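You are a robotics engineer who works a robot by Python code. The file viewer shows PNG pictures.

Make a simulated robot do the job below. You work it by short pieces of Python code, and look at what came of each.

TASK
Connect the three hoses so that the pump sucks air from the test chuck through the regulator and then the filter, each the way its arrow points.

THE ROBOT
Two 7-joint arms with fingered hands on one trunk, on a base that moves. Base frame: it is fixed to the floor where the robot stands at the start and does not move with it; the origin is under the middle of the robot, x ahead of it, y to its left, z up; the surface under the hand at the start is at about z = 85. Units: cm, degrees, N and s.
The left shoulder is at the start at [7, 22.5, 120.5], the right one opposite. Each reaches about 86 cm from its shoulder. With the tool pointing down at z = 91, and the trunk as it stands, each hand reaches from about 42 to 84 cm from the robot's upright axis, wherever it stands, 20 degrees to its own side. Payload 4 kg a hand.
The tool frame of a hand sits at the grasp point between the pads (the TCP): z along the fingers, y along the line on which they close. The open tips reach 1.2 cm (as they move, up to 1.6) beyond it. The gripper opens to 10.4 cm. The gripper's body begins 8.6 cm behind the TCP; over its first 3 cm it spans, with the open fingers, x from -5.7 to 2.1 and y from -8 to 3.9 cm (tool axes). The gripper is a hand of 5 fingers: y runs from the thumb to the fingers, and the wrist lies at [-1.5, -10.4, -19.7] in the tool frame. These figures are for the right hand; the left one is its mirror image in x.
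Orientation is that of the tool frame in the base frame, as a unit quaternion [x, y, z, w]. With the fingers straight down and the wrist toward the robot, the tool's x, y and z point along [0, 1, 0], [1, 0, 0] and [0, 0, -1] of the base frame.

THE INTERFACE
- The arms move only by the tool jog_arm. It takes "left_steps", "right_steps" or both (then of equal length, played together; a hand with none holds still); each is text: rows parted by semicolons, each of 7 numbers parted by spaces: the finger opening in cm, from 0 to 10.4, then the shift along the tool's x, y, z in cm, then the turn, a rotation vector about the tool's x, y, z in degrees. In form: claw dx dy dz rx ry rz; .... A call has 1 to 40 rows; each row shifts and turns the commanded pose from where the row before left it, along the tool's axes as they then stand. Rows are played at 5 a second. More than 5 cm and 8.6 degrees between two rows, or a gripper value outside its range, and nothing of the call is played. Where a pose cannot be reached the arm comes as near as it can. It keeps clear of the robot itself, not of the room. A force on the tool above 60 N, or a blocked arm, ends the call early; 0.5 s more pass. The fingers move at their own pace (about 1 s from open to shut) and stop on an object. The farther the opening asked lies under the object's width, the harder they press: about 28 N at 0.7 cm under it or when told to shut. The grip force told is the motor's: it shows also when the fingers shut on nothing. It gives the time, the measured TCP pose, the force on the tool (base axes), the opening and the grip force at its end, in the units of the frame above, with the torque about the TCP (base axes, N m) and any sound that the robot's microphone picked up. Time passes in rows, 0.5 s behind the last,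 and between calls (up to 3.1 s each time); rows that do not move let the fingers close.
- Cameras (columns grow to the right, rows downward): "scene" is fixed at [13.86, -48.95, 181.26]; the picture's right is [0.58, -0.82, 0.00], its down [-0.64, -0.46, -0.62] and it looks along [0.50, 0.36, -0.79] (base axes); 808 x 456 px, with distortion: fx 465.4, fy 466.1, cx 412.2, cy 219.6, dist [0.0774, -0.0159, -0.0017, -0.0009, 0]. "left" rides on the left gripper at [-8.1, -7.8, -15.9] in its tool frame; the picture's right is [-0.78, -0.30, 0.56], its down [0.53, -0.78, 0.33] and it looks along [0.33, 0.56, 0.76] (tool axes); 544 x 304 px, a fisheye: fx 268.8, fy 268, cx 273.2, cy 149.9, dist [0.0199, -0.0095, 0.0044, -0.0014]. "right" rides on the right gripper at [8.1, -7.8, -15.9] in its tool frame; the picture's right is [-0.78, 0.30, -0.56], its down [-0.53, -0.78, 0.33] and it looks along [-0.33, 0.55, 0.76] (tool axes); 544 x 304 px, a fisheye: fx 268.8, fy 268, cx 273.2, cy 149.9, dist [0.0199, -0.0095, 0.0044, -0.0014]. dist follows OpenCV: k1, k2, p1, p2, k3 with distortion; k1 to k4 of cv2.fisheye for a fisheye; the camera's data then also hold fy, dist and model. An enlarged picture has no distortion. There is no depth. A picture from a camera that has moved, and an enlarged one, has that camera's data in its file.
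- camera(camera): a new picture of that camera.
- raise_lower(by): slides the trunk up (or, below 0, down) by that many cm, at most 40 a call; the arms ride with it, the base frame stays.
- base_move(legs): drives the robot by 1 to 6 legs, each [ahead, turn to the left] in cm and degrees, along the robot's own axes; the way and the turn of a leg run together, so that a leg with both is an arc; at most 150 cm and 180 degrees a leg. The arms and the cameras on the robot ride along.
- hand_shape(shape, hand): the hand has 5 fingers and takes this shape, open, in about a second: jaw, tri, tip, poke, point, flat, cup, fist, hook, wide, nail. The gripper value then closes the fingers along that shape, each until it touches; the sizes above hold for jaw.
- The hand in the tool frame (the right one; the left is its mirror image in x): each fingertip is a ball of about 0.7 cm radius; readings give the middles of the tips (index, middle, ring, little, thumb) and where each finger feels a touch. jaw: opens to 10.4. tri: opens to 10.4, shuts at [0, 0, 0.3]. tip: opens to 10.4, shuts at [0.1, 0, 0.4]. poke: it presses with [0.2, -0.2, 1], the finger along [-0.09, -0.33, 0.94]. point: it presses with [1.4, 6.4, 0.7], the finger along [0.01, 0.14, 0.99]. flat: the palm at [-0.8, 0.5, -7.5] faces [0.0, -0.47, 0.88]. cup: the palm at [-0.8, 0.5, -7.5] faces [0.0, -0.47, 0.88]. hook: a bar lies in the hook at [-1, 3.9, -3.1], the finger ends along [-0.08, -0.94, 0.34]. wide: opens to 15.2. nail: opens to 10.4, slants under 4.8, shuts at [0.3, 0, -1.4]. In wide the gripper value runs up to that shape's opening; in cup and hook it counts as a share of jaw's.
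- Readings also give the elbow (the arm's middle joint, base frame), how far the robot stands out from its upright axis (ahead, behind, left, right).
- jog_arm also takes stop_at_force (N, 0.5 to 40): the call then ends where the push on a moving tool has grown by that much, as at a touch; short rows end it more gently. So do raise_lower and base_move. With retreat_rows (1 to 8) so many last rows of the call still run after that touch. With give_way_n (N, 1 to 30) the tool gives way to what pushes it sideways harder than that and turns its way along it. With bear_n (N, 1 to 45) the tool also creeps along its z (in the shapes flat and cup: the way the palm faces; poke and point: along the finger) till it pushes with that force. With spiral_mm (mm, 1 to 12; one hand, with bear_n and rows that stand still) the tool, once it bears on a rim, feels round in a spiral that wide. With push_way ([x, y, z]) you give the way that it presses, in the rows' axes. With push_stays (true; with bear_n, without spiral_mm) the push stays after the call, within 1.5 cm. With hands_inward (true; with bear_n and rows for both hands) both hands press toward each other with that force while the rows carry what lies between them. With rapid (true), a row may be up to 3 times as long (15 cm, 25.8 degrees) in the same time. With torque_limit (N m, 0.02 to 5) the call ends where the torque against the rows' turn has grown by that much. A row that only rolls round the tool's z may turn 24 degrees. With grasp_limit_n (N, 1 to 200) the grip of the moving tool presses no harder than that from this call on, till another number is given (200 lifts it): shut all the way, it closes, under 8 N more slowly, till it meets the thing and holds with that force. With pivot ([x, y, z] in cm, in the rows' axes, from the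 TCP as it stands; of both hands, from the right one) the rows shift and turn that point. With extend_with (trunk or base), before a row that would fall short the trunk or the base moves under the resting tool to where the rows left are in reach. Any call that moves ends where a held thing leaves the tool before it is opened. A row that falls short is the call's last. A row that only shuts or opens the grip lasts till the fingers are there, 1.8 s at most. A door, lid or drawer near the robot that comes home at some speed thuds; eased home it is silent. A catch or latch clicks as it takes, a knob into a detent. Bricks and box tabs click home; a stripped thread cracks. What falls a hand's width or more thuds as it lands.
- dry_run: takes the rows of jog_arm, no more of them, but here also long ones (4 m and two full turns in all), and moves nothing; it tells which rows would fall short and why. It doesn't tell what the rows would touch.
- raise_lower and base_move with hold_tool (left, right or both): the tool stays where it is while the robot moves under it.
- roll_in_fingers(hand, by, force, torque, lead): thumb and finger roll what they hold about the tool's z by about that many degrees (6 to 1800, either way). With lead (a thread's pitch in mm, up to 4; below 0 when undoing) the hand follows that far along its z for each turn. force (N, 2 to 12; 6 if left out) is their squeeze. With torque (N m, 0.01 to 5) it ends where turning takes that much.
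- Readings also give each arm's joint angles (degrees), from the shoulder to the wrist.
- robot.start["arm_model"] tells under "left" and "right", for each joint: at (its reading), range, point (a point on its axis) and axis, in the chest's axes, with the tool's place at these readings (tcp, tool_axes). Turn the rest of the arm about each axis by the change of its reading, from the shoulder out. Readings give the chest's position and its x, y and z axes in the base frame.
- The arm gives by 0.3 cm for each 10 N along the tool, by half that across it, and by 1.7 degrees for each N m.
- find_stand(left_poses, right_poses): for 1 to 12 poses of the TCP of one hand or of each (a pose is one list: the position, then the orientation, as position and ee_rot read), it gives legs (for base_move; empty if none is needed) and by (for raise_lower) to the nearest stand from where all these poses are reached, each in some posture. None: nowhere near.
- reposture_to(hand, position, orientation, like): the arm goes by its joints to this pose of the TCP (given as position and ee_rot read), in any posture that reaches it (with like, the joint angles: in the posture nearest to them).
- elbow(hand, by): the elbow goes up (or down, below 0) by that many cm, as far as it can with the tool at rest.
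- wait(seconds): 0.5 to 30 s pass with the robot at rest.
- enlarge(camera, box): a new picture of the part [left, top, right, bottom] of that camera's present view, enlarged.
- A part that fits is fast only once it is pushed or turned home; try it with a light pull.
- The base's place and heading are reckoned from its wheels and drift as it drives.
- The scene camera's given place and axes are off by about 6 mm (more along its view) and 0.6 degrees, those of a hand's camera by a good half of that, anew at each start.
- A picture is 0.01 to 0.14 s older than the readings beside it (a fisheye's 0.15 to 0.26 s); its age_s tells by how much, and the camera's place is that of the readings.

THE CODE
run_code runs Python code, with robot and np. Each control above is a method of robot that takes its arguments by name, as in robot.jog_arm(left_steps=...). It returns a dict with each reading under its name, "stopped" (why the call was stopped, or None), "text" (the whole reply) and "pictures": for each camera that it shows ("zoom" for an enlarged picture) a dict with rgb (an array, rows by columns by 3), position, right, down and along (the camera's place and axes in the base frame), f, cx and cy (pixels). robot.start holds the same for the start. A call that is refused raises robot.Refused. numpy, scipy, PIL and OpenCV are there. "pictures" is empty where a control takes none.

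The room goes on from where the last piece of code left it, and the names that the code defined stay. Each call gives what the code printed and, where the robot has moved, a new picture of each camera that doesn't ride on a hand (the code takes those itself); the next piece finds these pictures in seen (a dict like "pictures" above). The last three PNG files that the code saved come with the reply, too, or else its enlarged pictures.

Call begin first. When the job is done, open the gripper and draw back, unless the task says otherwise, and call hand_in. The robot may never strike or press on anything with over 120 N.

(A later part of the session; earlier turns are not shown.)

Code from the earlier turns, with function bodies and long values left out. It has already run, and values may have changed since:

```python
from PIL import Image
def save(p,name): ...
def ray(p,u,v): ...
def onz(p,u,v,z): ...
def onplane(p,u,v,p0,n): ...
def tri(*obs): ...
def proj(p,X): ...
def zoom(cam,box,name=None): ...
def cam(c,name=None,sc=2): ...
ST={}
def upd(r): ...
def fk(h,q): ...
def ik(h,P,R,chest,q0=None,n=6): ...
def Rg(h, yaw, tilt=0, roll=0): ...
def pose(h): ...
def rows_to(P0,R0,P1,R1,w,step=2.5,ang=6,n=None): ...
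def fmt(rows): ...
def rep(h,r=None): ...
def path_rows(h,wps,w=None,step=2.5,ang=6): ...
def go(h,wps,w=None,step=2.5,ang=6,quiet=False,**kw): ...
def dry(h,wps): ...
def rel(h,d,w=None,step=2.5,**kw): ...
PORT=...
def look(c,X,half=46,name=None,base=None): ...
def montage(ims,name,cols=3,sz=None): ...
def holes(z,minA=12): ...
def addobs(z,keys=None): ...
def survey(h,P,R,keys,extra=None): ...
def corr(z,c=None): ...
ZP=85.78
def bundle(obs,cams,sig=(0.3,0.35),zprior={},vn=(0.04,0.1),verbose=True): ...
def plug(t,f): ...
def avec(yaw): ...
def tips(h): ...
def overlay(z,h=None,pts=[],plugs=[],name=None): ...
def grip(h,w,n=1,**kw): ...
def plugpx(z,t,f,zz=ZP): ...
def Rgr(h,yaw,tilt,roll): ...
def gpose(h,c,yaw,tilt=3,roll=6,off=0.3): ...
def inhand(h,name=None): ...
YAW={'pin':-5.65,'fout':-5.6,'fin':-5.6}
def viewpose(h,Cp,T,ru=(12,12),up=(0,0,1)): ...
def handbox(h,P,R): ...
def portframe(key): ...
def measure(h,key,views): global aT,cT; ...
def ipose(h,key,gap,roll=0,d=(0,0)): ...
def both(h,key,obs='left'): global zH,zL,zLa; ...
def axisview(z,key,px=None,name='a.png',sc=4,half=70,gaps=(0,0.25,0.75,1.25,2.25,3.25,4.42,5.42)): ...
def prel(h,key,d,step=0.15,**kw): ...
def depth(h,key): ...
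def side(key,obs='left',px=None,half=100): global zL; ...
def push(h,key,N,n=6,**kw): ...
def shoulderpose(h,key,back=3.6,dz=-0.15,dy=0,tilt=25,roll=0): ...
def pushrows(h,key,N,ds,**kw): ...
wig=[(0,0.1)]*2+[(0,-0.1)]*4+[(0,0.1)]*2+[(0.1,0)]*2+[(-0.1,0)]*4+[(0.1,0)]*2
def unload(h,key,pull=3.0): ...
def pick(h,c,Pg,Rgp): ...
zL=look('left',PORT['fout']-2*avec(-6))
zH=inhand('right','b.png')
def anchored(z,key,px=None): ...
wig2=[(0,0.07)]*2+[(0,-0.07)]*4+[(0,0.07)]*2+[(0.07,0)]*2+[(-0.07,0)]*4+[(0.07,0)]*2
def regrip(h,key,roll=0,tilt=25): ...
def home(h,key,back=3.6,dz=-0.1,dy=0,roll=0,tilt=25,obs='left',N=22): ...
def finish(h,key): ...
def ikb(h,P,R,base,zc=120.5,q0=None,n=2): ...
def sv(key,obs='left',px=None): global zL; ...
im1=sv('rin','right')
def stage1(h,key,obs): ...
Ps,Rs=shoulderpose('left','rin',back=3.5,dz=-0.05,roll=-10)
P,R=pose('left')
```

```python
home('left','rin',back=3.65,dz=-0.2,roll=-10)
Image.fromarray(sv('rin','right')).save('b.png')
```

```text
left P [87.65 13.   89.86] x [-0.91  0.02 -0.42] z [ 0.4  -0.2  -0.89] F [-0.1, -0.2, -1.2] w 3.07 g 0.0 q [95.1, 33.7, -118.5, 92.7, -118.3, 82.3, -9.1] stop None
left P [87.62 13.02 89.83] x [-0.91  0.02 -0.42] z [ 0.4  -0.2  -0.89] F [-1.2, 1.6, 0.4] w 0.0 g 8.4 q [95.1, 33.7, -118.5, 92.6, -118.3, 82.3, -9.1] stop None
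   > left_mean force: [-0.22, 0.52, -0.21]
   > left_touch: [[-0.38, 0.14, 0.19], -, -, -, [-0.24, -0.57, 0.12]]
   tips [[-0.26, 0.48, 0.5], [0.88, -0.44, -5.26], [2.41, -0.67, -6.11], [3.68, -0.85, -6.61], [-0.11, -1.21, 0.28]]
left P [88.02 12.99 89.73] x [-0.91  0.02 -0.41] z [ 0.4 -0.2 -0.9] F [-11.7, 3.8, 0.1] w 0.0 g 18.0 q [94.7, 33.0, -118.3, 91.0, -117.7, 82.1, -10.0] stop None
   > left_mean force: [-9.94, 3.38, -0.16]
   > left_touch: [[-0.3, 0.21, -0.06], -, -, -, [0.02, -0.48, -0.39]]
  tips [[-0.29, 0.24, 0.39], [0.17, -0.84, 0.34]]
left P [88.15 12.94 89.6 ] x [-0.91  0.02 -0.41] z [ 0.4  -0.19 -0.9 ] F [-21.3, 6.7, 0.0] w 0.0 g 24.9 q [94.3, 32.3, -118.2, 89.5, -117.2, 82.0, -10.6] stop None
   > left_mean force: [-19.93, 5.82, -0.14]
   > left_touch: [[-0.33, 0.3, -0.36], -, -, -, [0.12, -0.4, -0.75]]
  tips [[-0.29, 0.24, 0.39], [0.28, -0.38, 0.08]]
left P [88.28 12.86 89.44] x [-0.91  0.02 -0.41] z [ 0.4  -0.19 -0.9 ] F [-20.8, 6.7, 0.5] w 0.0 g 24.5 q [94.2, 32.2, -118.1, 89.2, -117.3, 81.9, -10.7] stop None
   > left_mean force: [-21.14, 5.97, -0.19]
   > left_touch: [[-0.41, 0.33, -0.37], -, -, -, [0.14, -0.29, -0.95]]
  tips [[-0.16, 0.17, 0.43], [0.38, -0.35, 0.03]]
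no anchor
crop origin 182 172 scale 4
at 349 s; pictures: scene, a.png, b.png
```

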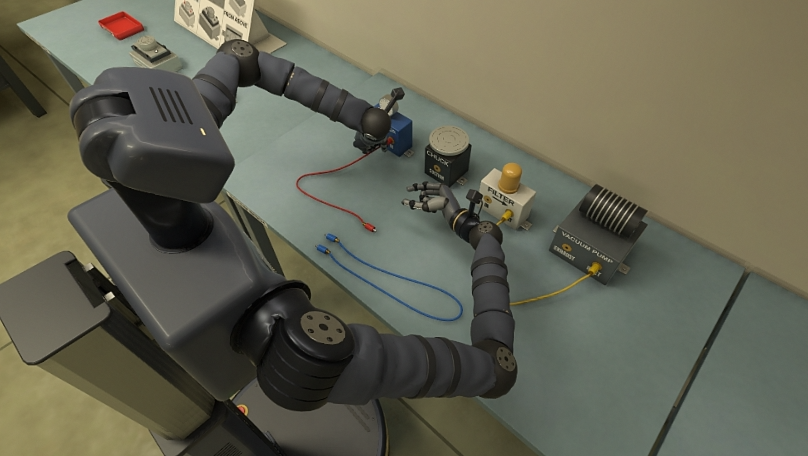

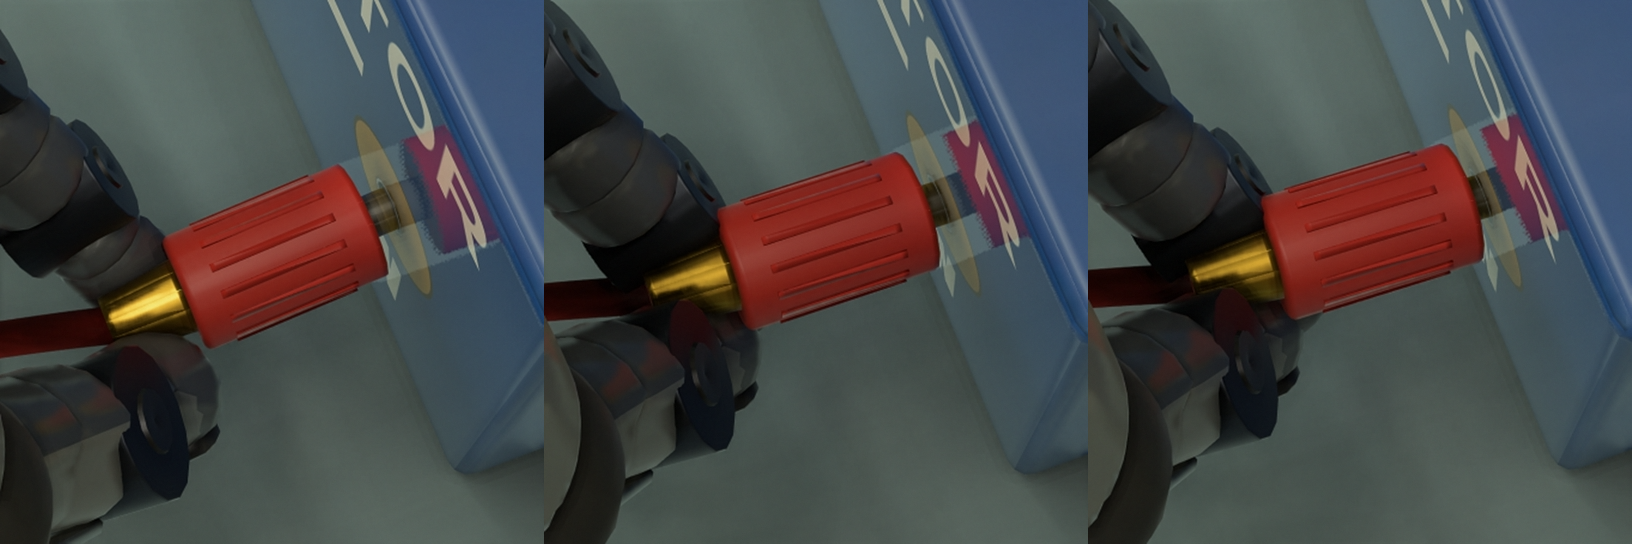

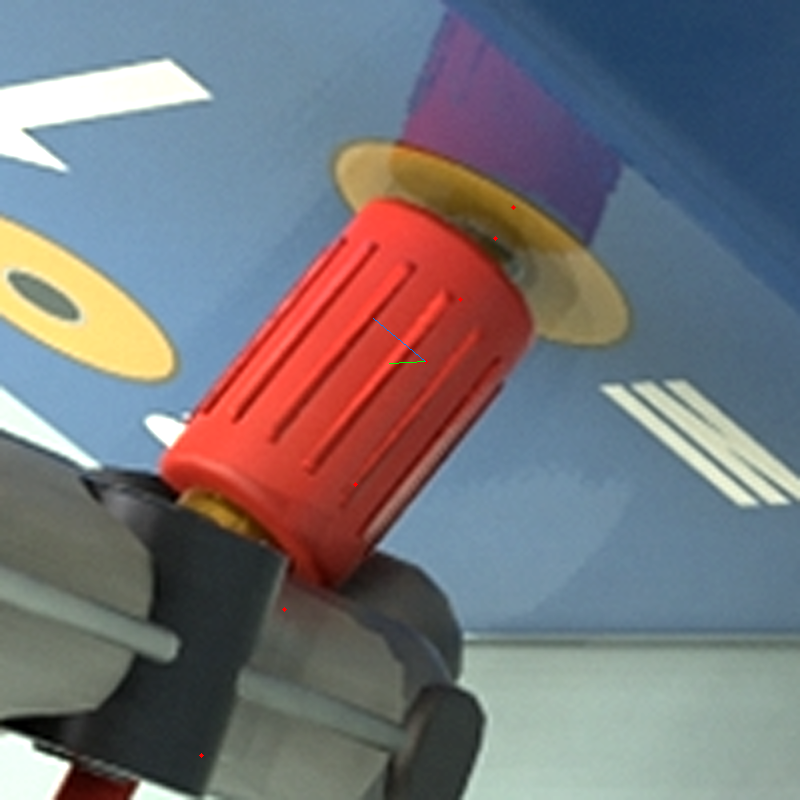

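```python
for i in range(3):
    prel('left','rin',(-0.3,0.07,0),step=0.15,quiet=True,grasp_limit_n=6); r=upd(robot.wait(seconds=0.5)); print(r['left_mean force'])
    if r['left_mean force'][0]>-2: break
grip('left',3.0)
Ps,Rs=shoulderpose('left','rin',back=3.6,dz=0.1,roll=-10)
go('left',[(Ps,Rs)],step=0.3)
z=look('left',PORT['rin']-2*avec(-6)); overlay(z,'left',plugs=[(PORT['rin']-1.45*avec(-6),avec(-6))],name='a.png')
Image.fromarray(sv('rin','right')).save('b.png')
```

```text
[-14.96, 5.39, -0.28]
[-9.3, 3.67, -0.41]
[-3.92, 2.7, -0.41]
left P [88.05 12.92 89.37] x [-0.91  0.02 -0.41] z [ 0.4  -0.2  -0.89] F [0.5, -0.5, 0.0] w 2.96 g 0.0 q [94.2, 33.0, -118.1, 90.8, -118.2, 82.1, -9.6] stop None
   > left_mean force: [-0.28, 0.57, -0.88]
   tips [[0.03, 2.27, 0.36], [0.78, -0.43, -4.88], [2.48, -0.69, -5.5], [3.58, -0.79, -6.19], [-0.01, -2.28, 0.28]]
left P [88.14 12.77 90.84] x [-0.91  0.02 -0.42] z [ 0.41 -0.2  -0.89] F [-0.2, -0.6, -0.5] w 2.98 g 0.0 q [95.7, 33.6, -117.6, 92.3, -118.1, 83.0, -9.9] stop None
no anchor
crop origin 186 169 scale 4
at 357 s; pictures: scene, a.png, b.png
```

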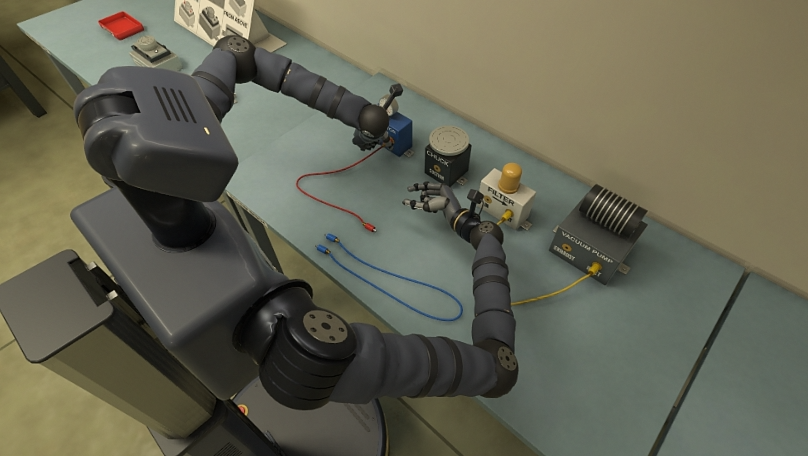

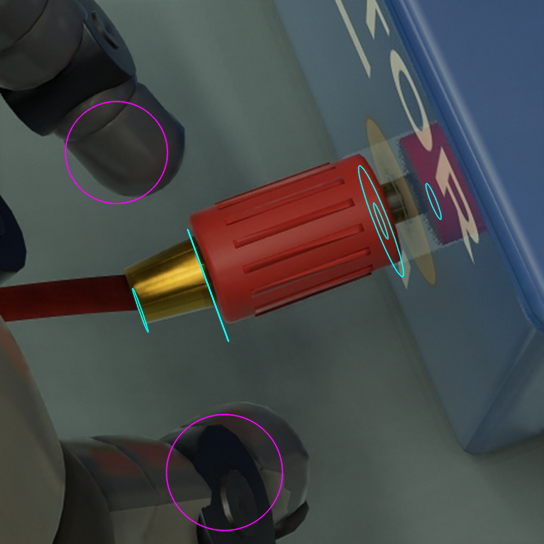

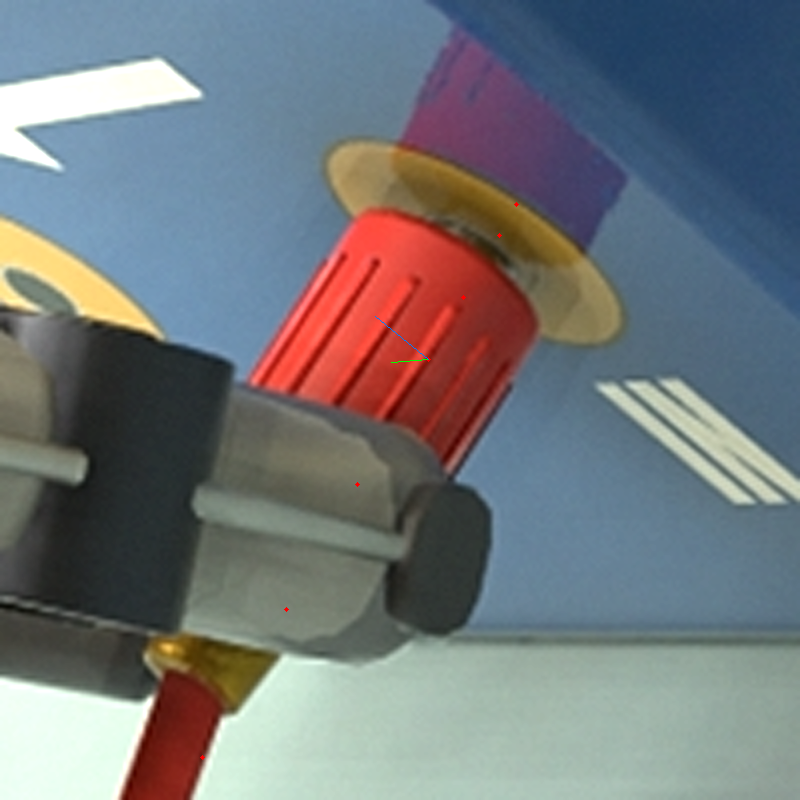

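```python
def settle(h,P1,R1,tol=0.16,n=3):
    for i in range(n):
        P,R=pose(h); e=np.linalg.norm(P-P1)
        if e<tol: break
        go(h,[(P+(P1-P)*(0.8 if e<0.4 else 1),R1)],step=0.3,quiet=True)
    print('settled',pose(h)[0]-P1)
Ps,Rs=shoulderpose('left','rin',back=3.6,dz=0.05,dy=0.05,roll=-10)
settle('left',Ps,Rs)
grip('left',0,n=3,grasp_limit_n=8)
z=look('left',PORT['rin']-2*avec(-6),name='a.png')
Image.fromarray(sv('rin','right')).save('b.png')
```

```text
settled [-0.07 -0.07  0.04]
left P [87.68 12.9  90.35] x [-0.91  0.02 -0.41] z [ 0.4  -0.21 -0.89] F [-0.4, 0.5, -0.1] w 0.0 g 7.8 q [95.3, 34.1, -117.7, 92.9, -118.2, 82.7, -9.6] stop None
   > left_mean force: [-0.24, 0.51, 0.25]
   > left_touch: [[-0.19, 0.43, 0.57], -, -, -, [-0.08, -0.4, 0.28]]
   tips [[-0.09, 0.95, 0.45], [0.83, -0.33, -5.56], [2.47, -0.75, -6.33], [3.59, -0.71, -6.83], [-0.03, -1.02, 0.42]]
no anchor
crop origin 181 169 scale 4
at 361 s; pictures: scene, a.png, b.png
```

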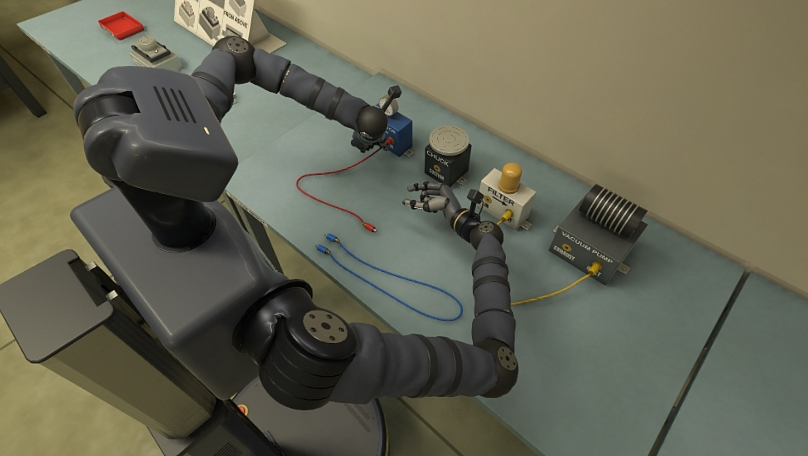

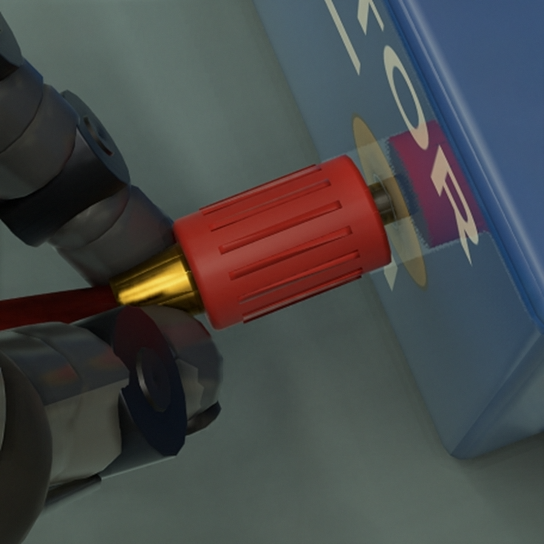

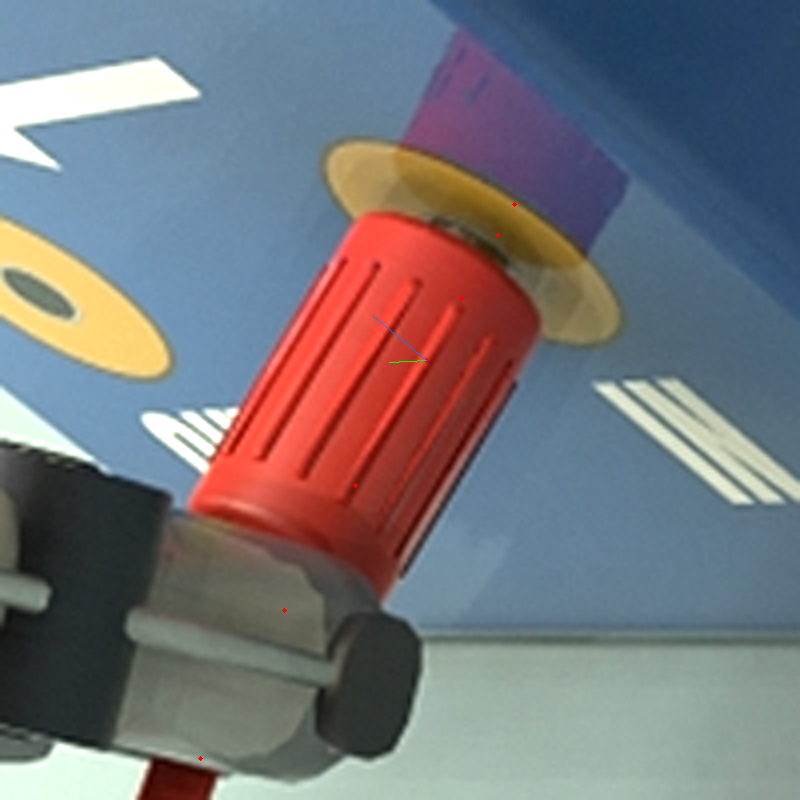

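```python
h='left';key='rin'
r=pushrows(h,key,12,[(0,0)]*4+[(-0.04,0.04)]*3+[(0,0)]*2,grasp_limit_n=18)
r=pushrows(h,key,22,[(-0.04,0.04)]*4+[(0,0)]*4,grasp_limit_n=25)
ims=[look(h,PORT[key]-2*avec(YAW[key]))]
if 'snap' not in r['text']:
    r=pushrows(h,key,23,wig+[(0,0)]*3)
    ims.append(look(h,PORT[key]-2*avec(YAW[key])))
montage(ims,'a.png',2)
Image.fromarray(sv('rin','right')).save('b.png')
```

```text
left P [88.21 12.84 90.54] x [-0.91  0.02 -0.41] z [ 0.4  -0.21 -0.89] F [-9.5, 3.6, 0.4] w 0.0 g 18.4 q [95.1, 33.4, -117.4, 91.2, -117.5, 82.5, -10.8] stop None
   > left_mean force: [-9.84, 2.9, -0.31]
   > left_touch: [[-0.21, 0.58, 0.36], -, -, -, [-0.08, -0.22, 0.2]]
   > heard: snap
  tips [[-0.09, 0.95, 0.45], [0.12, -0.71, 0.36]]
left P [88.35 12.77 90.41] x [-0.92  0.02 -0.4 ] z [ 0.39 -0.2  -0.9 ] F [-20.8, 5.0, -4.2] w 0.0 g 25.2 q [94.7, 32.7, -117.2, 89.4, -116.7, 82.5, -11.9] stop None
   > left_mean force: [-19.26, 4.72, -3.16]
   > left_touch: [[-0.2, 0.74, 0.39], -, -, -, [0.27, -0.08, 0.03]]
  tips [[-0.08, 0.98, 0.52], [0.4, -0.6, 0.19]]
left P [88.37 12.73 90.26] x [-0.92  0.02 -0.4 ] z [ 0.39 -0.2  -0.9 ] F [-22.3, 4.5, -5.0] w 0.0 g 25.1 q [94.6, 32.5, -117.0, 89.0, -116.5, 82.6, -12.0] stop None
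   > left_mean force: [-22.1, 5.49, -5.21]
   > left_touch: [[-0.27, 0.75, 0.39], -, -, -, [0.36, -0.08, 0.07]]
  tips [[-0.08, 0.98, 0.52], [0.37, -0.52, 0.18]]
no anchor
crop origin 185 172 scale 4
at 369 s; pictures: scene, a.png, b.png
```

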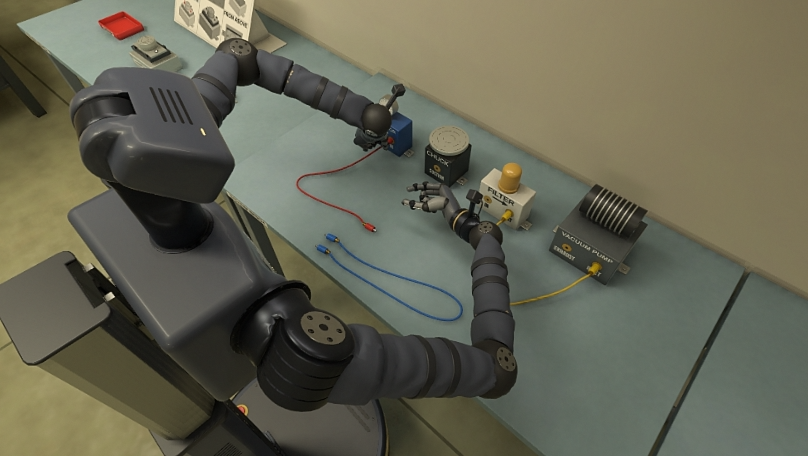

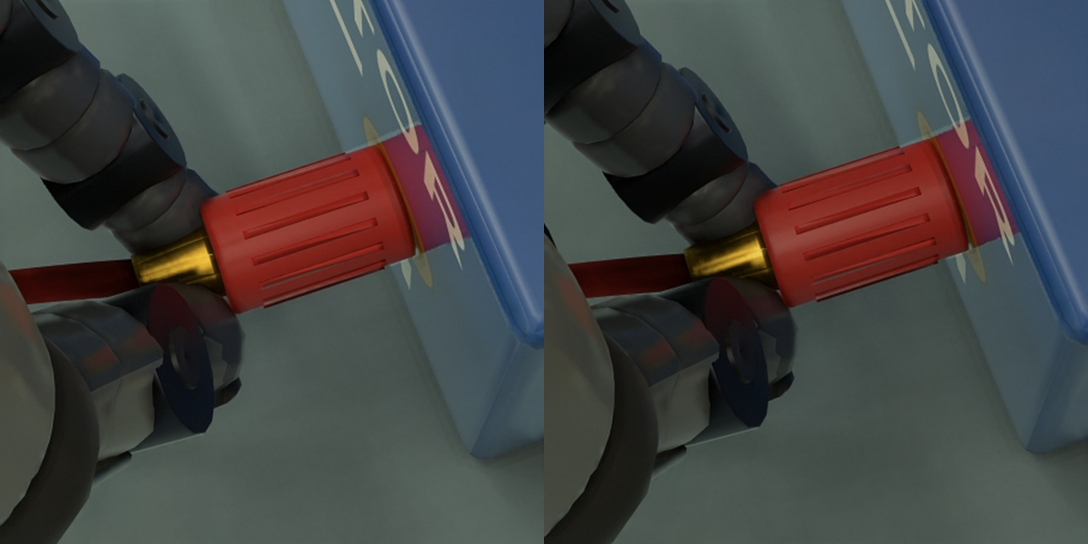

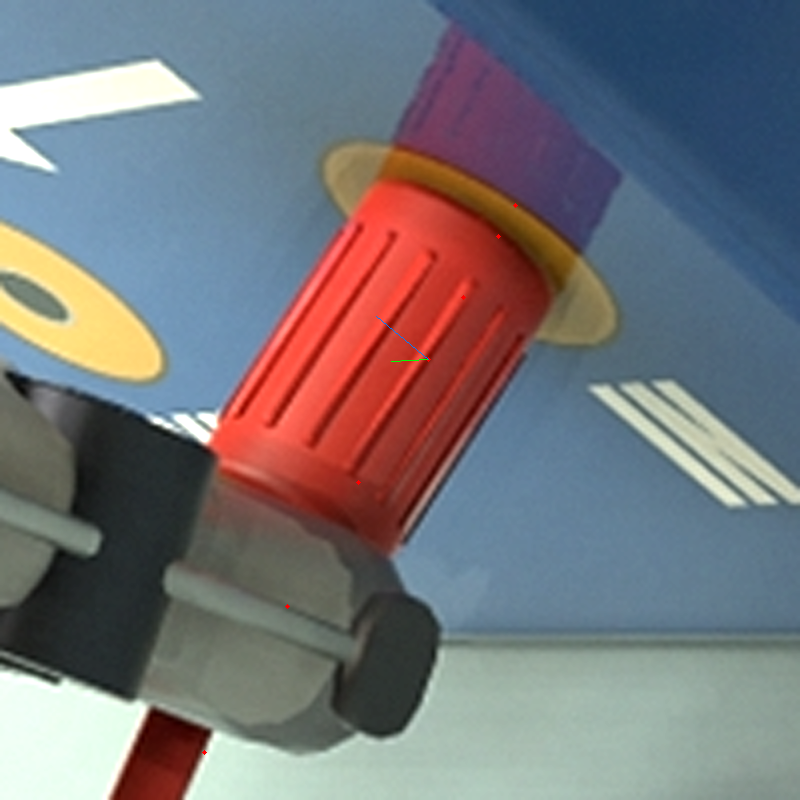

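```python
finish('left','rin')
Pv,Rv=viewpose('right',(72,-39,106.5),(87.7,-4,90),ru=(0,13))
print(Pv,handbox('right',Pv,Rv))
dry('right',[(Pv,Rv)]); go('right',[(Pv,Rv)],stop_at_force=10); print(ST['right_elbow'])
wp=[((80,10,97),None),((65,-1,93),Rgr('left',-110,3,2))]
dry('left',wp); go('left',wp,step=2,ang=6)
upd(robot.hand_shape(shape='tri',hand='left')); grip('left',2.6,n=4,grasp_limit_n=200)
p=cam('left','b.png'); z=look('left',(64.5,-1,ZP),base=p,name='c.png')
```

```text
F [-22.46   2.47  -5.04] g 25.1
  F [-17.55   1.6    0.2 ] g 11.9
  F [-12.77   1.17  -0.71] g 11.8
  F [-4.77  0.5  -0.13] g 12.0
  F [-2.65  0.56 -0.34] g 11.9
  F [ 4.34 -0.07 -0.69] g 11.8
left P [88.1  12.66 90.29] x [-0.91  0.03 -0.42] z [ 0.4  -0.2  -0.89] F [-0.5, -0.9, 1.1] w 3.43 g 0.2 q [94.9, 33.5, -117.2, 91.7, -118.2, 82.9, -10.3] stop None
   > left_mean force: [0.26, -0.1, -0.88]
   tips [[-0.01, 2.38, 0.45], [0.89, -0.44, -4.67], [2.48, -0.69, -5.58], [3.6, -0.84, -6.14], [0.02, -2.52, 0.33]]
left P [87.46 12.86 94.96] x [-0.91  0.02 -0.42] z [ 0.41 -0.2  -0.89] F [-0.3, 0.4, -0.4] w 3.43 g 0.0 q [99.6, 35.7, -115.2, 95.6, -115.3, 87.0, -12.0] stop None
[ 72.2  -23.09  95.27] (array([ 65.07, -38.42,  88.36]), array([ 84.26, -18.87, 100.36]), 'wrist', array([ 70.34, -45.17,  97.98]))
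every row is in reach
right fingertips at the last pose, as now bent (base frame): [[74.1, -21.8, 94.9], [73.7, -27.6, 95.1], [73.6, -28.9, 93.7], [73.6, -29.7, 92.7], [69.9, -23.7, 95.6]]
right P [ 72.15 -23.1   95.36] x [0.08 0.18 0.98] z [-0.39  0.91 -0.14] F [-0.2, -0.8, 0.2] w 3.0 g 0.2 q [45.1, 44.6, -55.4, 72.3, 142.9, -64.4, -2.7] stop None
[39.93, -49.09, 103.75]
every row is in reach
left fingertips at the last pose, as now bent (base frame): [[67.2, -1.8, 92.7], [64.8, 0.4, 97.7], [65.1, 2.0, 98.5], [65.4, 3.1, 99.0], [62.7, -0.1, 92.7]]
left P [64.95 -0.9  93.02] x [ 0.35  0.94 -0.05] z [ 0.01 -0.06 -1.  ] F [-0.4, 0.6, 0.2] w 3.43 g 0.1 q [108.7, 30.1, -128.6, 136.2, -143.2, 65.8, -64.9] stop None
left P [64.98 -0.87 93.05] x [ 0.34  0.94 -0.05] z [ 0.01 -0.06 -1.  ] F [-0.5, -0.5, -0.1] w 2.47 g 0.0 q [108.7, 30.2, -128.5, 136.2, -143.2, 65.7, -64.7] stop None
   > left_mean force: [0.0, 0.07, 0.02]
   tips [[-0.92, 1.92, 0.4], [0.9, 2.0, 0.41], [2.48, -0.69, -5.58], [3.74, -0.84, -6.22], [0.02, -2.06, 0.29]]
at 396 s; pictures: scene, a.png, b.png, c.png
```

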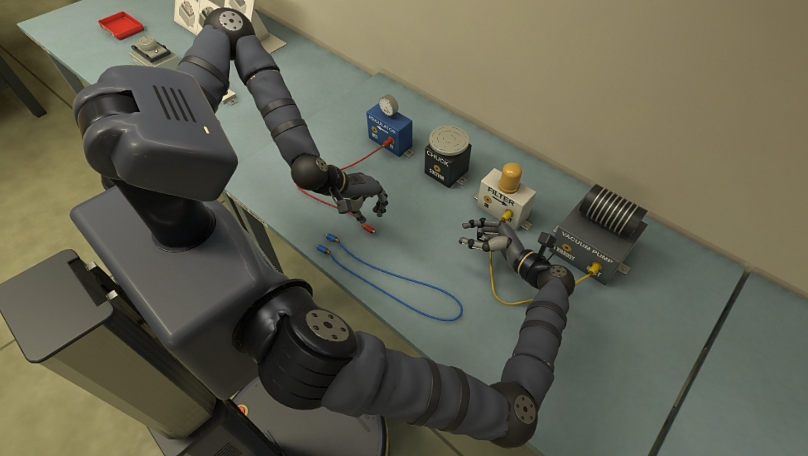

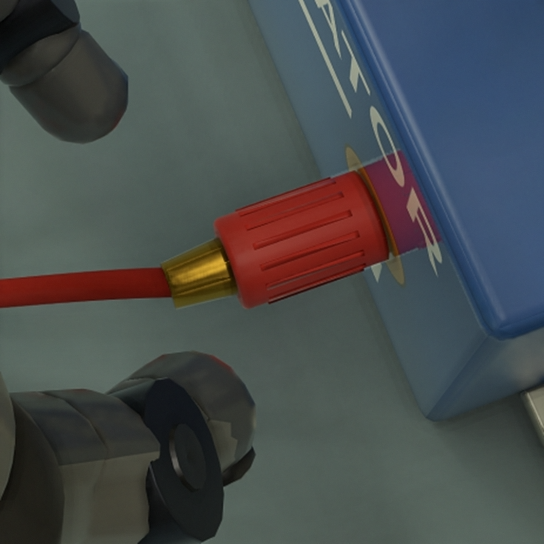

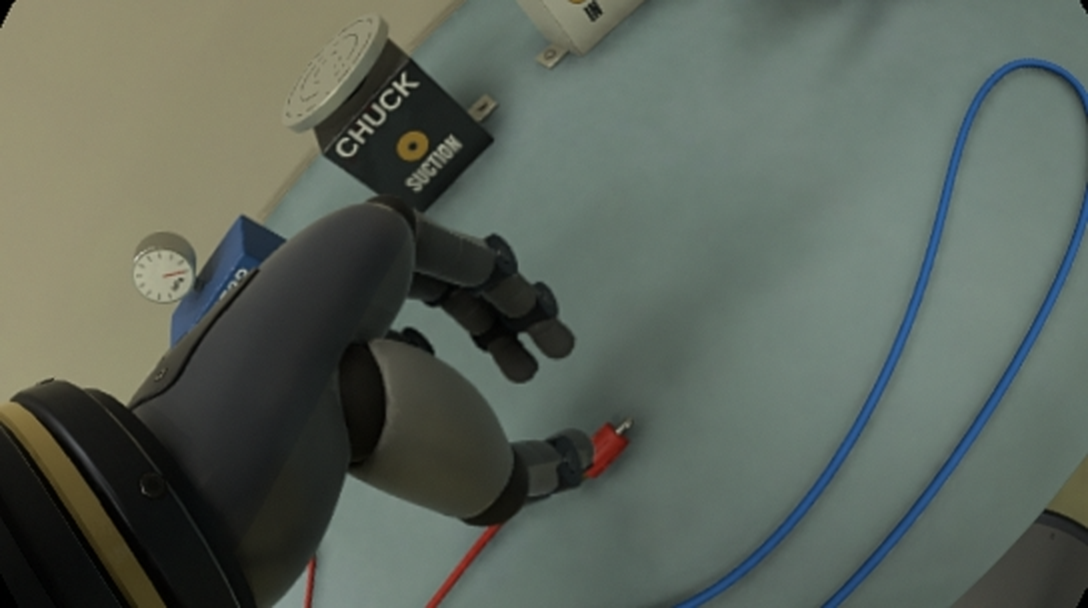

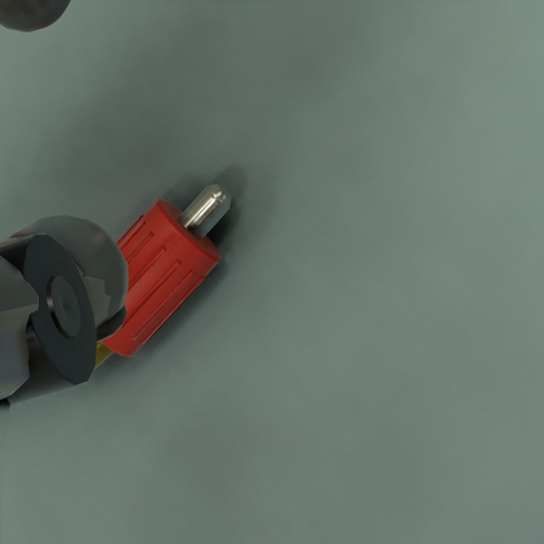

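```python
c2,yaw2=plugpx(z,(217,198),(82,350))
Pg,Rgp=gpose('left',c2,yaw2,tilt=3,roll=2,off=0.3)
go('left',[(Pg+[0,0,4],Rgp),(Pg+[0,0,2.0],Rgp)],w=2.6,step=1.5)
upd(robot.wait(seconds=0.5))
z=look('left',c2); overlay(z,'left',plugs=[(c2,avec(yaw2))],name='a.png');
```

```text
plug [65.6   0.36 85.78] -89.2 len 3.68
left P [65.53  0.72 88.08] x [-0.01  1.   -0.05] z [ 0.04 -0.05 -1.  ] F [0.0, -0.1, 0.0] w 2.47 g 0.0 q [97.8, 24.4, -128.0, 131.6, -143.8, 81.8, -46.4] stop None
at 398 s; pictures: scene, a.png
```

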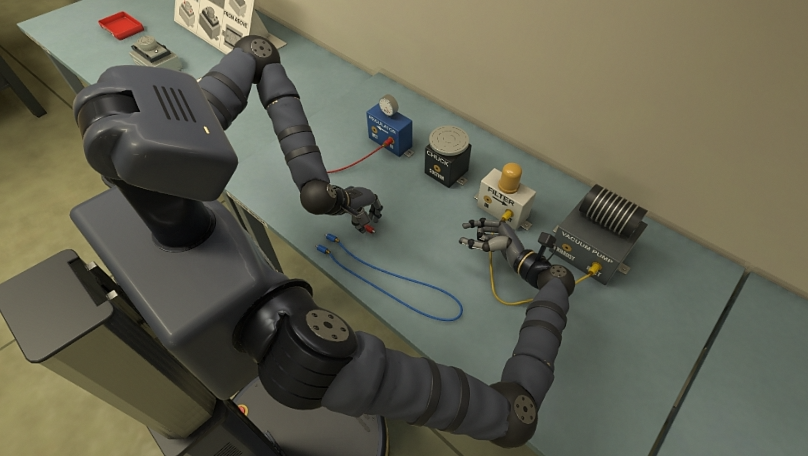

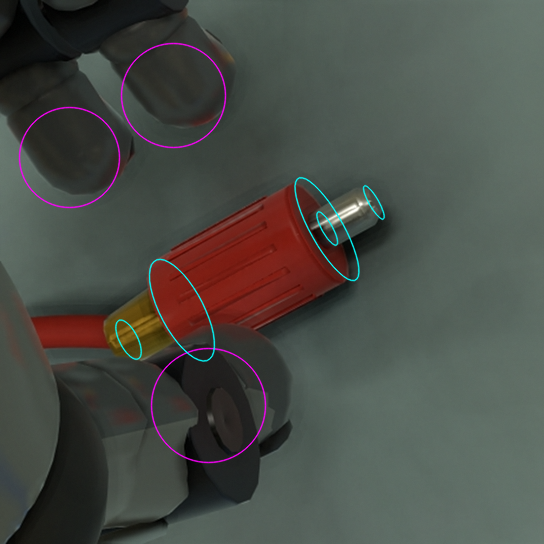

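```python
c2,yaw2=plugpx(z,(363,204),(117,339))
Pg,Rgp=gpose('left',c2,yaw2,tilt=3,roll=2,off=0.35)
for ro in (-15,-25):
    Pi,Ri=ipose('left','chuck',3,ro)
    dry('left',[(Pg+[0,0,5],None),(Pi+[-2,0,0.5],Ri),(Pi,None),ipose('left','chuck',-1,ro)])
go('left',[(Pg+[0,0,2.0],Rgp)],quiet=True)
zC=pick('left',c2,Pg,Rgp)
```

```text
plug [65.66  0.51 85.78] -89.7 len 4.17
every row is in reach
left fingertips at the last pose, as now bent (base frame): [[89.1, -2.1, 89.7], [87.3, -2.0, 89.6], [85.1, -2.9, 95.9], [83.9, -2.8, 96.5], [87.9, -5.9, 90.8]]
every row is in reach
left fingertips at the last pose, as now bent (base frame): [[89.0, -2.2, 89.4], [87.2, -2.1, 89.2], [85.2, -1.9, 95.7], [84.0, -1.7, 96.2], [87.9, -5.7, 91.1]]
left P [65.23  0.78 86.38] x [-0.    1.   -0.06] z [ 0.03 -0.06 -1.  ] F [-0.1, 0.4, 0.6] w 2.48 g 0.0 q [95.5, 24.6, -129.6, 130.4, -147.2, 80.7, -45.8] stop stopped in row 6 (left hand): the force on the tool changed by as much as was asked; the commanded pose now lies on the row's line, as far along as the tool got
   > left_touch: [-, -, -, -, [-0.38, -2.42, 1.18]]
   > stopped in row 6 (left hand): the force on the tool changed by as much as was asked; the commanded pose now lies on the row's line, as far along as the tool got
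left P [65.46  0.84 86.27] x [-0.    1.   -0.06] z [ 0.03 -0.06 -1.  ] F [-0.5, 0.9, 2.9] w 0.99 g 3.1 q [95.4, 24.6, -129.7, 130.2, -147.2, 80.6, -45.9] stop None
   > left_mean force: [-0.2, 0.37, 2.87]
   > left_touch: [[-0.86, 0.81, 0.44], [0.8, 0.82, 0.47], -, -, [-0.08, -0.93, 0.63]]
   tips [[-0.86, 1.42, 0.4], [0.84, 1.32, 0.35], [2.61, -0.67, -5.93], [3.59, -0.8, -6.58], [0.04, -1.33, 0.27]]
left P [65.45  0.83 86.26] x [-0.    1.   -0.06] z [ 0.03 -0.06 -1.  ] F [0.4, -0.2, 3.2] w 0.98 g 8.0 q [95.4, 24.6, -129.7, 130.2, -147.3, 80.5, -45.9] stop None
   > left_mean force: [-0.7, 0.11, 2.83]
   > left_touch: [[-0.93, 0.83, 0.44], [0.92, 0.83, 0.53], -, -, [0.08, -0.82, 0.5]]
   tips [[-0.86, 1.42, 0.4], [0.85, 1.24, 0.38], [2.49, -0.46, -6.56], [3.76, -0.47, -7.01], [0.01, -1.27, 0.26]]
left P [65.49  0.79 88.13] x [-0.    1.   -0.06] z [ 0.03 -0.06 -1.  ] F [-0.4, -0.3, 0.0] w 0.94 g 7.8 q [97.9, 25.5, -128.1, 132.0, -144.5, 81.0, -47.1] stop None
   > left_touch: [[-0.91, 0.9, 0.48], [0.86, 0.88, 0.55], -, -, [0.0, -0.69, 0.43]]
[[-0.86, 1.42, 0.4], [0.85, 1.24, 0.38], [2.49, -0.46, -6.56], [3.76, -0.47, -7.01], [0.01, -1.27, 0.26]]
at 406 s; pictures: scene, a.png
```

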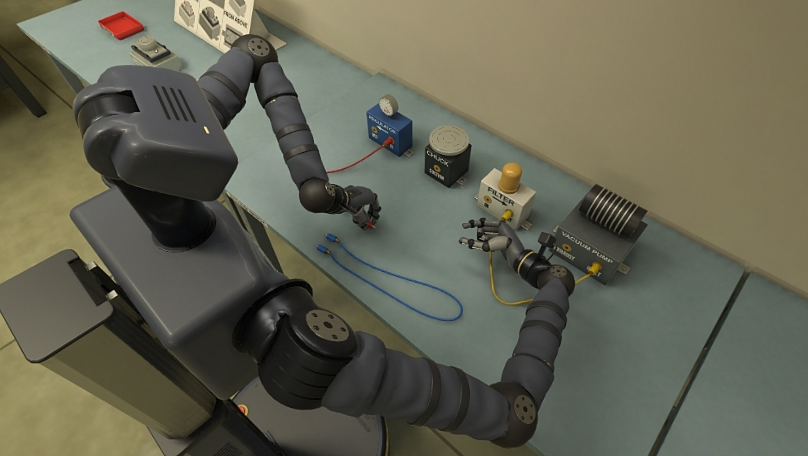

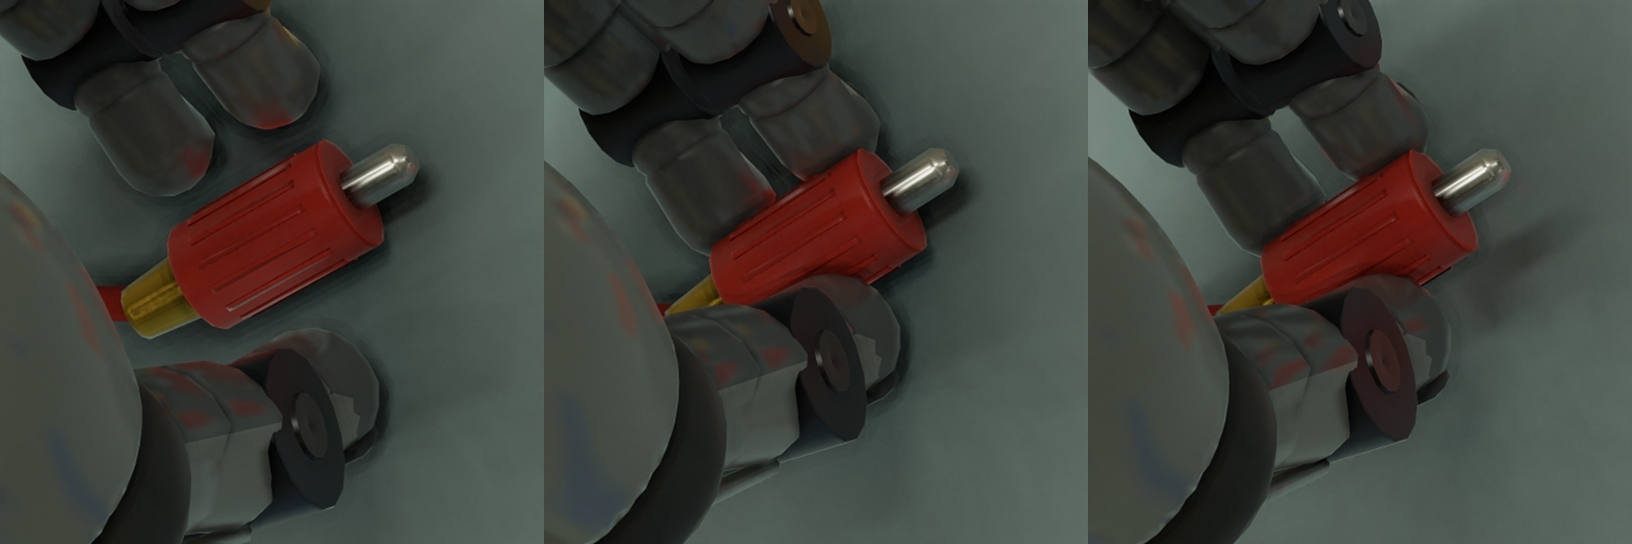

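```python
aT=np.array([-1,0.03,0.07]); aT/=np.linalg.norm(aT); cT=np.array([-0.3,0.05,0.6]); ROLL=-22
P,R=pose('left'); Pi,Ri=ipose('left','chuck',3,ROLL)
wp=[(P+[0,0,2.5],None),(Pi+[-2,0,0.5],Ri),(Pi,None)]
go('left',wp,step=1.2,ang=4)
both('left','chuck',obs='right')
zS=look('scene',PORT['chuck']-3*avec(-6),half=67,name='c.png')
```

```text
left P [84.19 -3.31 90.65] x [-0.99  0.11 -0.08] z [ 0.03 -0.38 -0.93] F [-0.8, -0.1, -1.0] w 0.97 g 7.9 q [89.4, 15.5, -104.1, 71.8, -97.3, 87.5, -28.1] stop None
   > left_touch: [[-0.9, 0.81, 0.37], [0.9, 0.78, 0.48], -, -, [0.11, -0.69, 0.35]]
pred L [[248. 326.]
 [175. 456.]] pred H [[414. 180.]
 [151. 338.]]
at 412 s; pictures: scene, a.png, b.png, c.png
```

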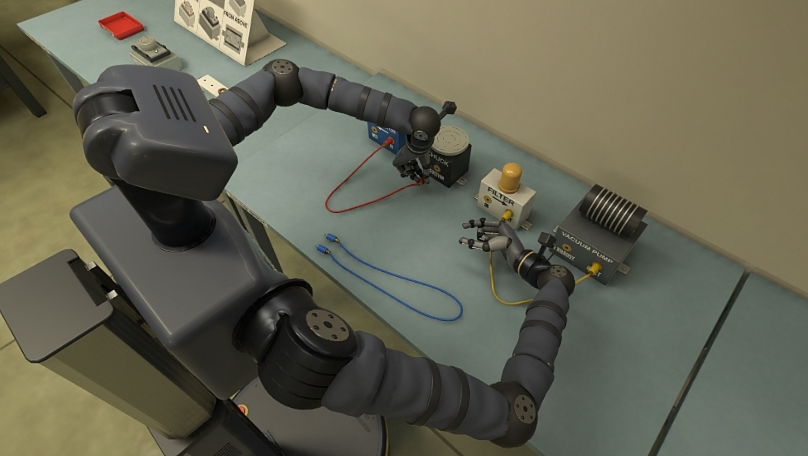

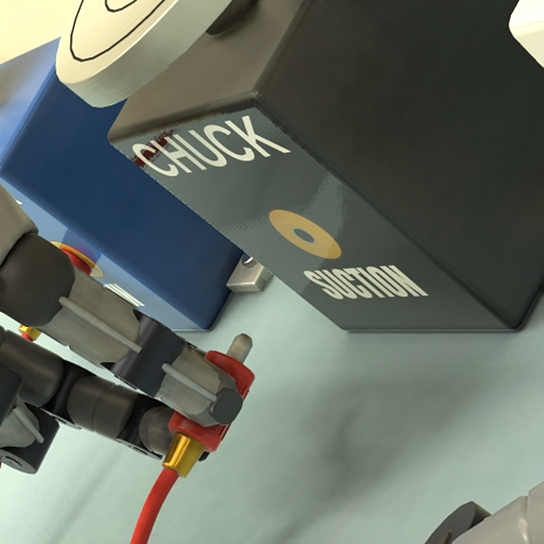

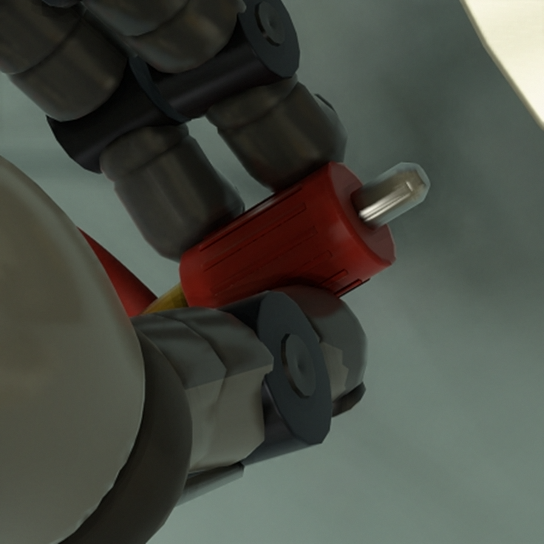

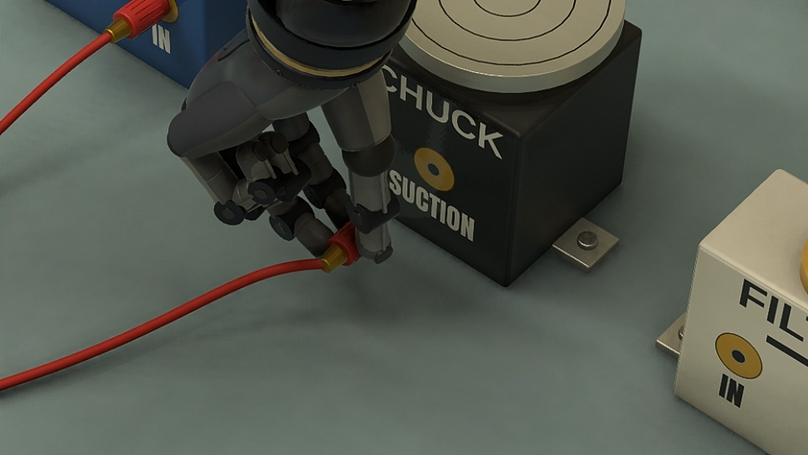

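```python
zLa=anchored(zL,'chuck',px=(304,234)); zSa=anchored(zS,'chuck',px=(433,170))
SH={'right':np.array([zLa['cx']-zL['cx'],zLa['cy']-zL['cy']]),'scene':np.array([zSa['cx']-zS['cx'],zSa['cy']-zS['cy']])}
measure('left','chuck',[(zLa,(243,343),(174,469)),(corr(zH),(410,183),(143,333))])
print('tail by scene+side',portframe('chuck').T@(tri((zLa,174,469),(zSa,325,266))[0]-PORT['chuck']),'by hand+side',portframe('chuck').T@(tri((zLa,174,469),(corr(zH),143,333))[0]-PORT['chuck']))
go('left',[ipose('left','chuck',2.5,ROLL),ipose('left','chuck',0.7,ROLL)],step=0.4,ang=3,stop_at_force=3); depth('left','chuck')
def sv(key,obs='left',px=None):
    global zL
    upd(robot.wait(seconds=0.5)); zL=look(obs,PORT[key]-2*avec(YAW[key]),half=46 if obs!='scene' else 67)
    if px is None and obs in SH: px=proj(corr(zL),PORT[key])[0]+SH[obs]
    return axisview(zL,key,half=100,name=None,px=px)[1]
im1=sv('chuck','right'); im2=sv('chuck','scene'); montage([im1,im2],'a.png',2)
```

```text
anchor chuck [-0.18  0.28]
anchor chuck [-0.69 -0.94]
tip apex rel port (in,left,up) [-3.24  0.17 -0.08] res [0.01 0.01] [0.09 0.09] len 4.11 yaw err -0.8 pitch 0.1
in tool c [-0.17  0.15  0.73] a [-1.    0.01  0.07]
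tail by scene+side [-7.59 -0.12  0.01] by hand+side [-7.59  0.23 -0.09]
left P [86.66 -3.71 90.62] x [-0.99  0.09 -0.07] z [ 0.03 -0.38 -0.92] F [0.4, -0.3, 0.5] w 0.82 g 7.5 q [88.6, 12.5, -103.5, 63.2, -96.6, 87.0, -32.8] stop None
   > left_touch: [[-0.9, 0.77, 0.4], [0.82, 0.65, 0.51], -, -, [0.1, -0.7, 0.43]]
   apex rel port [-0.65  0.01 -0.08] F [ 0.43 -0.26  0.5 ] tips [[-0.9, 1.3, 0.38], [0.82, 1.22, 0.4], [-0.01, -1.23, 0.44]]
anchor chuck [-0.18  0.28]
crop origin 177 183 scale 4
anchor chuck [-0.69 -0.94]
crop origin 292 101 scale 4
at 415 s; pictures: scene, a.png
```

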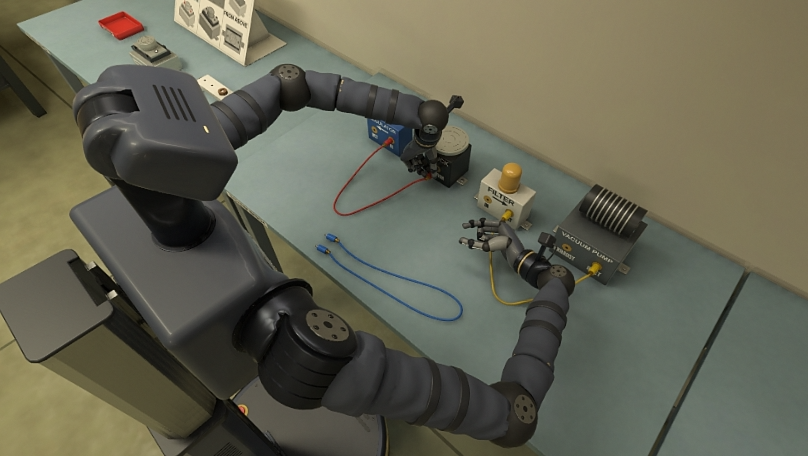

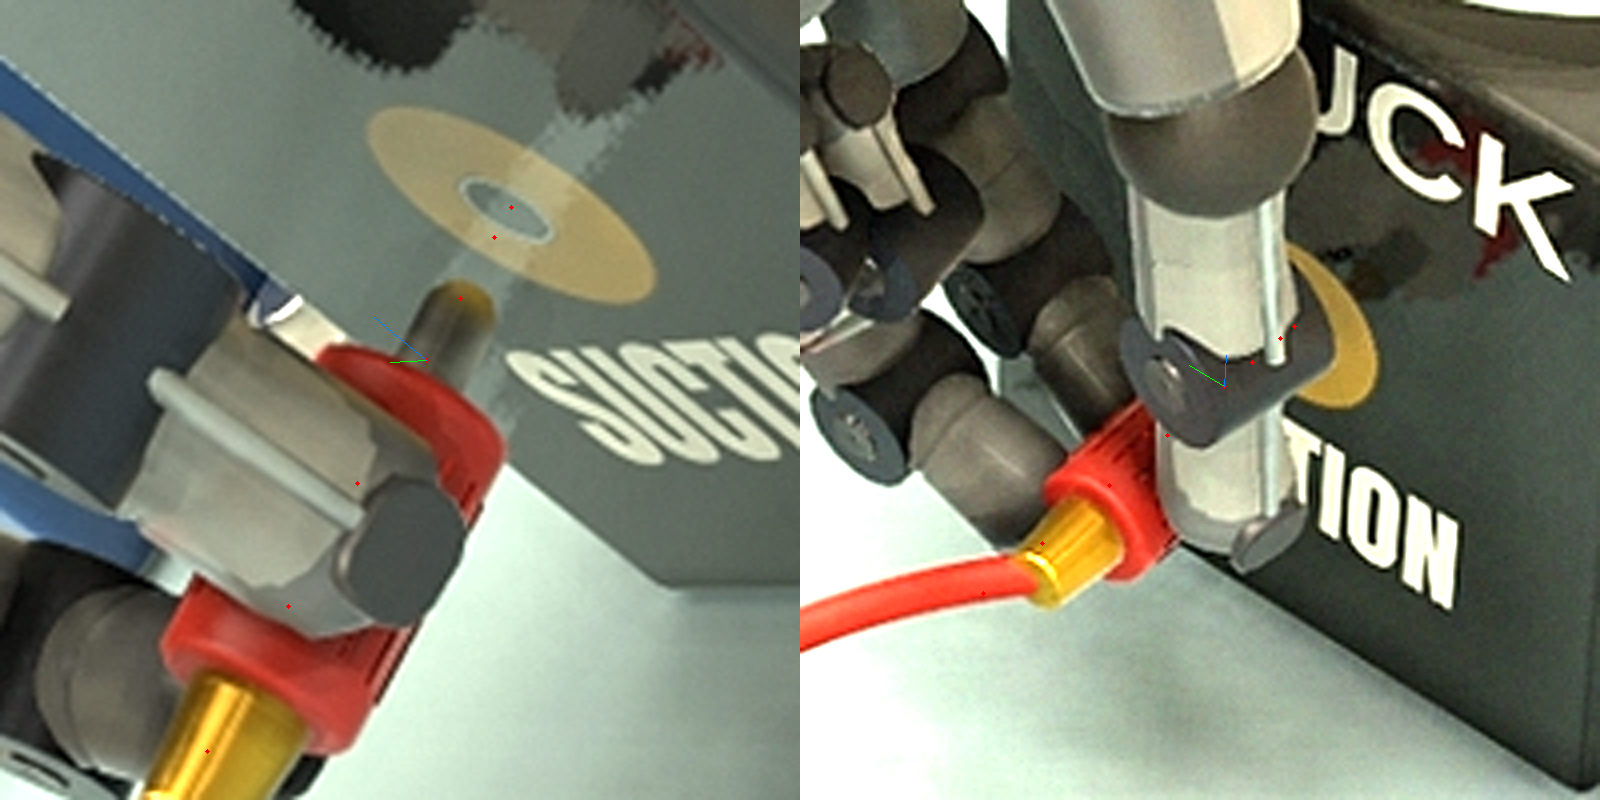

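```python
prel('left','chuck',(0.2,0.2,0.0),quiet=True)
im1=sv('chuck','right')
prel('left','chuck',(1.2,0,0),step=0.1,stop_at_force=3.5); depth('left','chuck')
im2=sv('chuck','right'); montage([im1,im2],'a.png',2)
```

```text
anchor chuck [-0.18  0.28]
crop origin 177 183 scale 4
left P [87.63 -3.74 90.71] x [-0.99  0.09 -0.07] z [ 0.04 -0.38 -0.92] F [-1.4, 0.4, -0.5] w 0.79 g 7.9 q [88.3, 11.5, -103.4, 59.9, -96.6, 86.8, -34.9] stop stopped in row 12 (left hand): the force on the tool changed by as much as was asked; the commanded pose now lies on the row's line, as far along as the tool got
   > left_touch: [[-0.98, 0.91, 0.55], [0.85, 0.77, 0.52], -, -, [0.0, -0.58, 0.41]]
   > stopped in row 12 (left hand): the force on the tool changed by as much as was asked; the commanded pose now lies on the row's line, as far along as the tool got
   apex rel port [0.31 0.09 0.01] F [-1.43  0.25 -0.5 ] tips [[-0.9, 1.4, 0.44], [0.88, 1.31, 0.34], [-0.01, -1.23, 0.44]]
anchor chuck [-0.18  0.29]
crop origin 178 183 scale 4
at 420 s; pictures: scene, a.png
```

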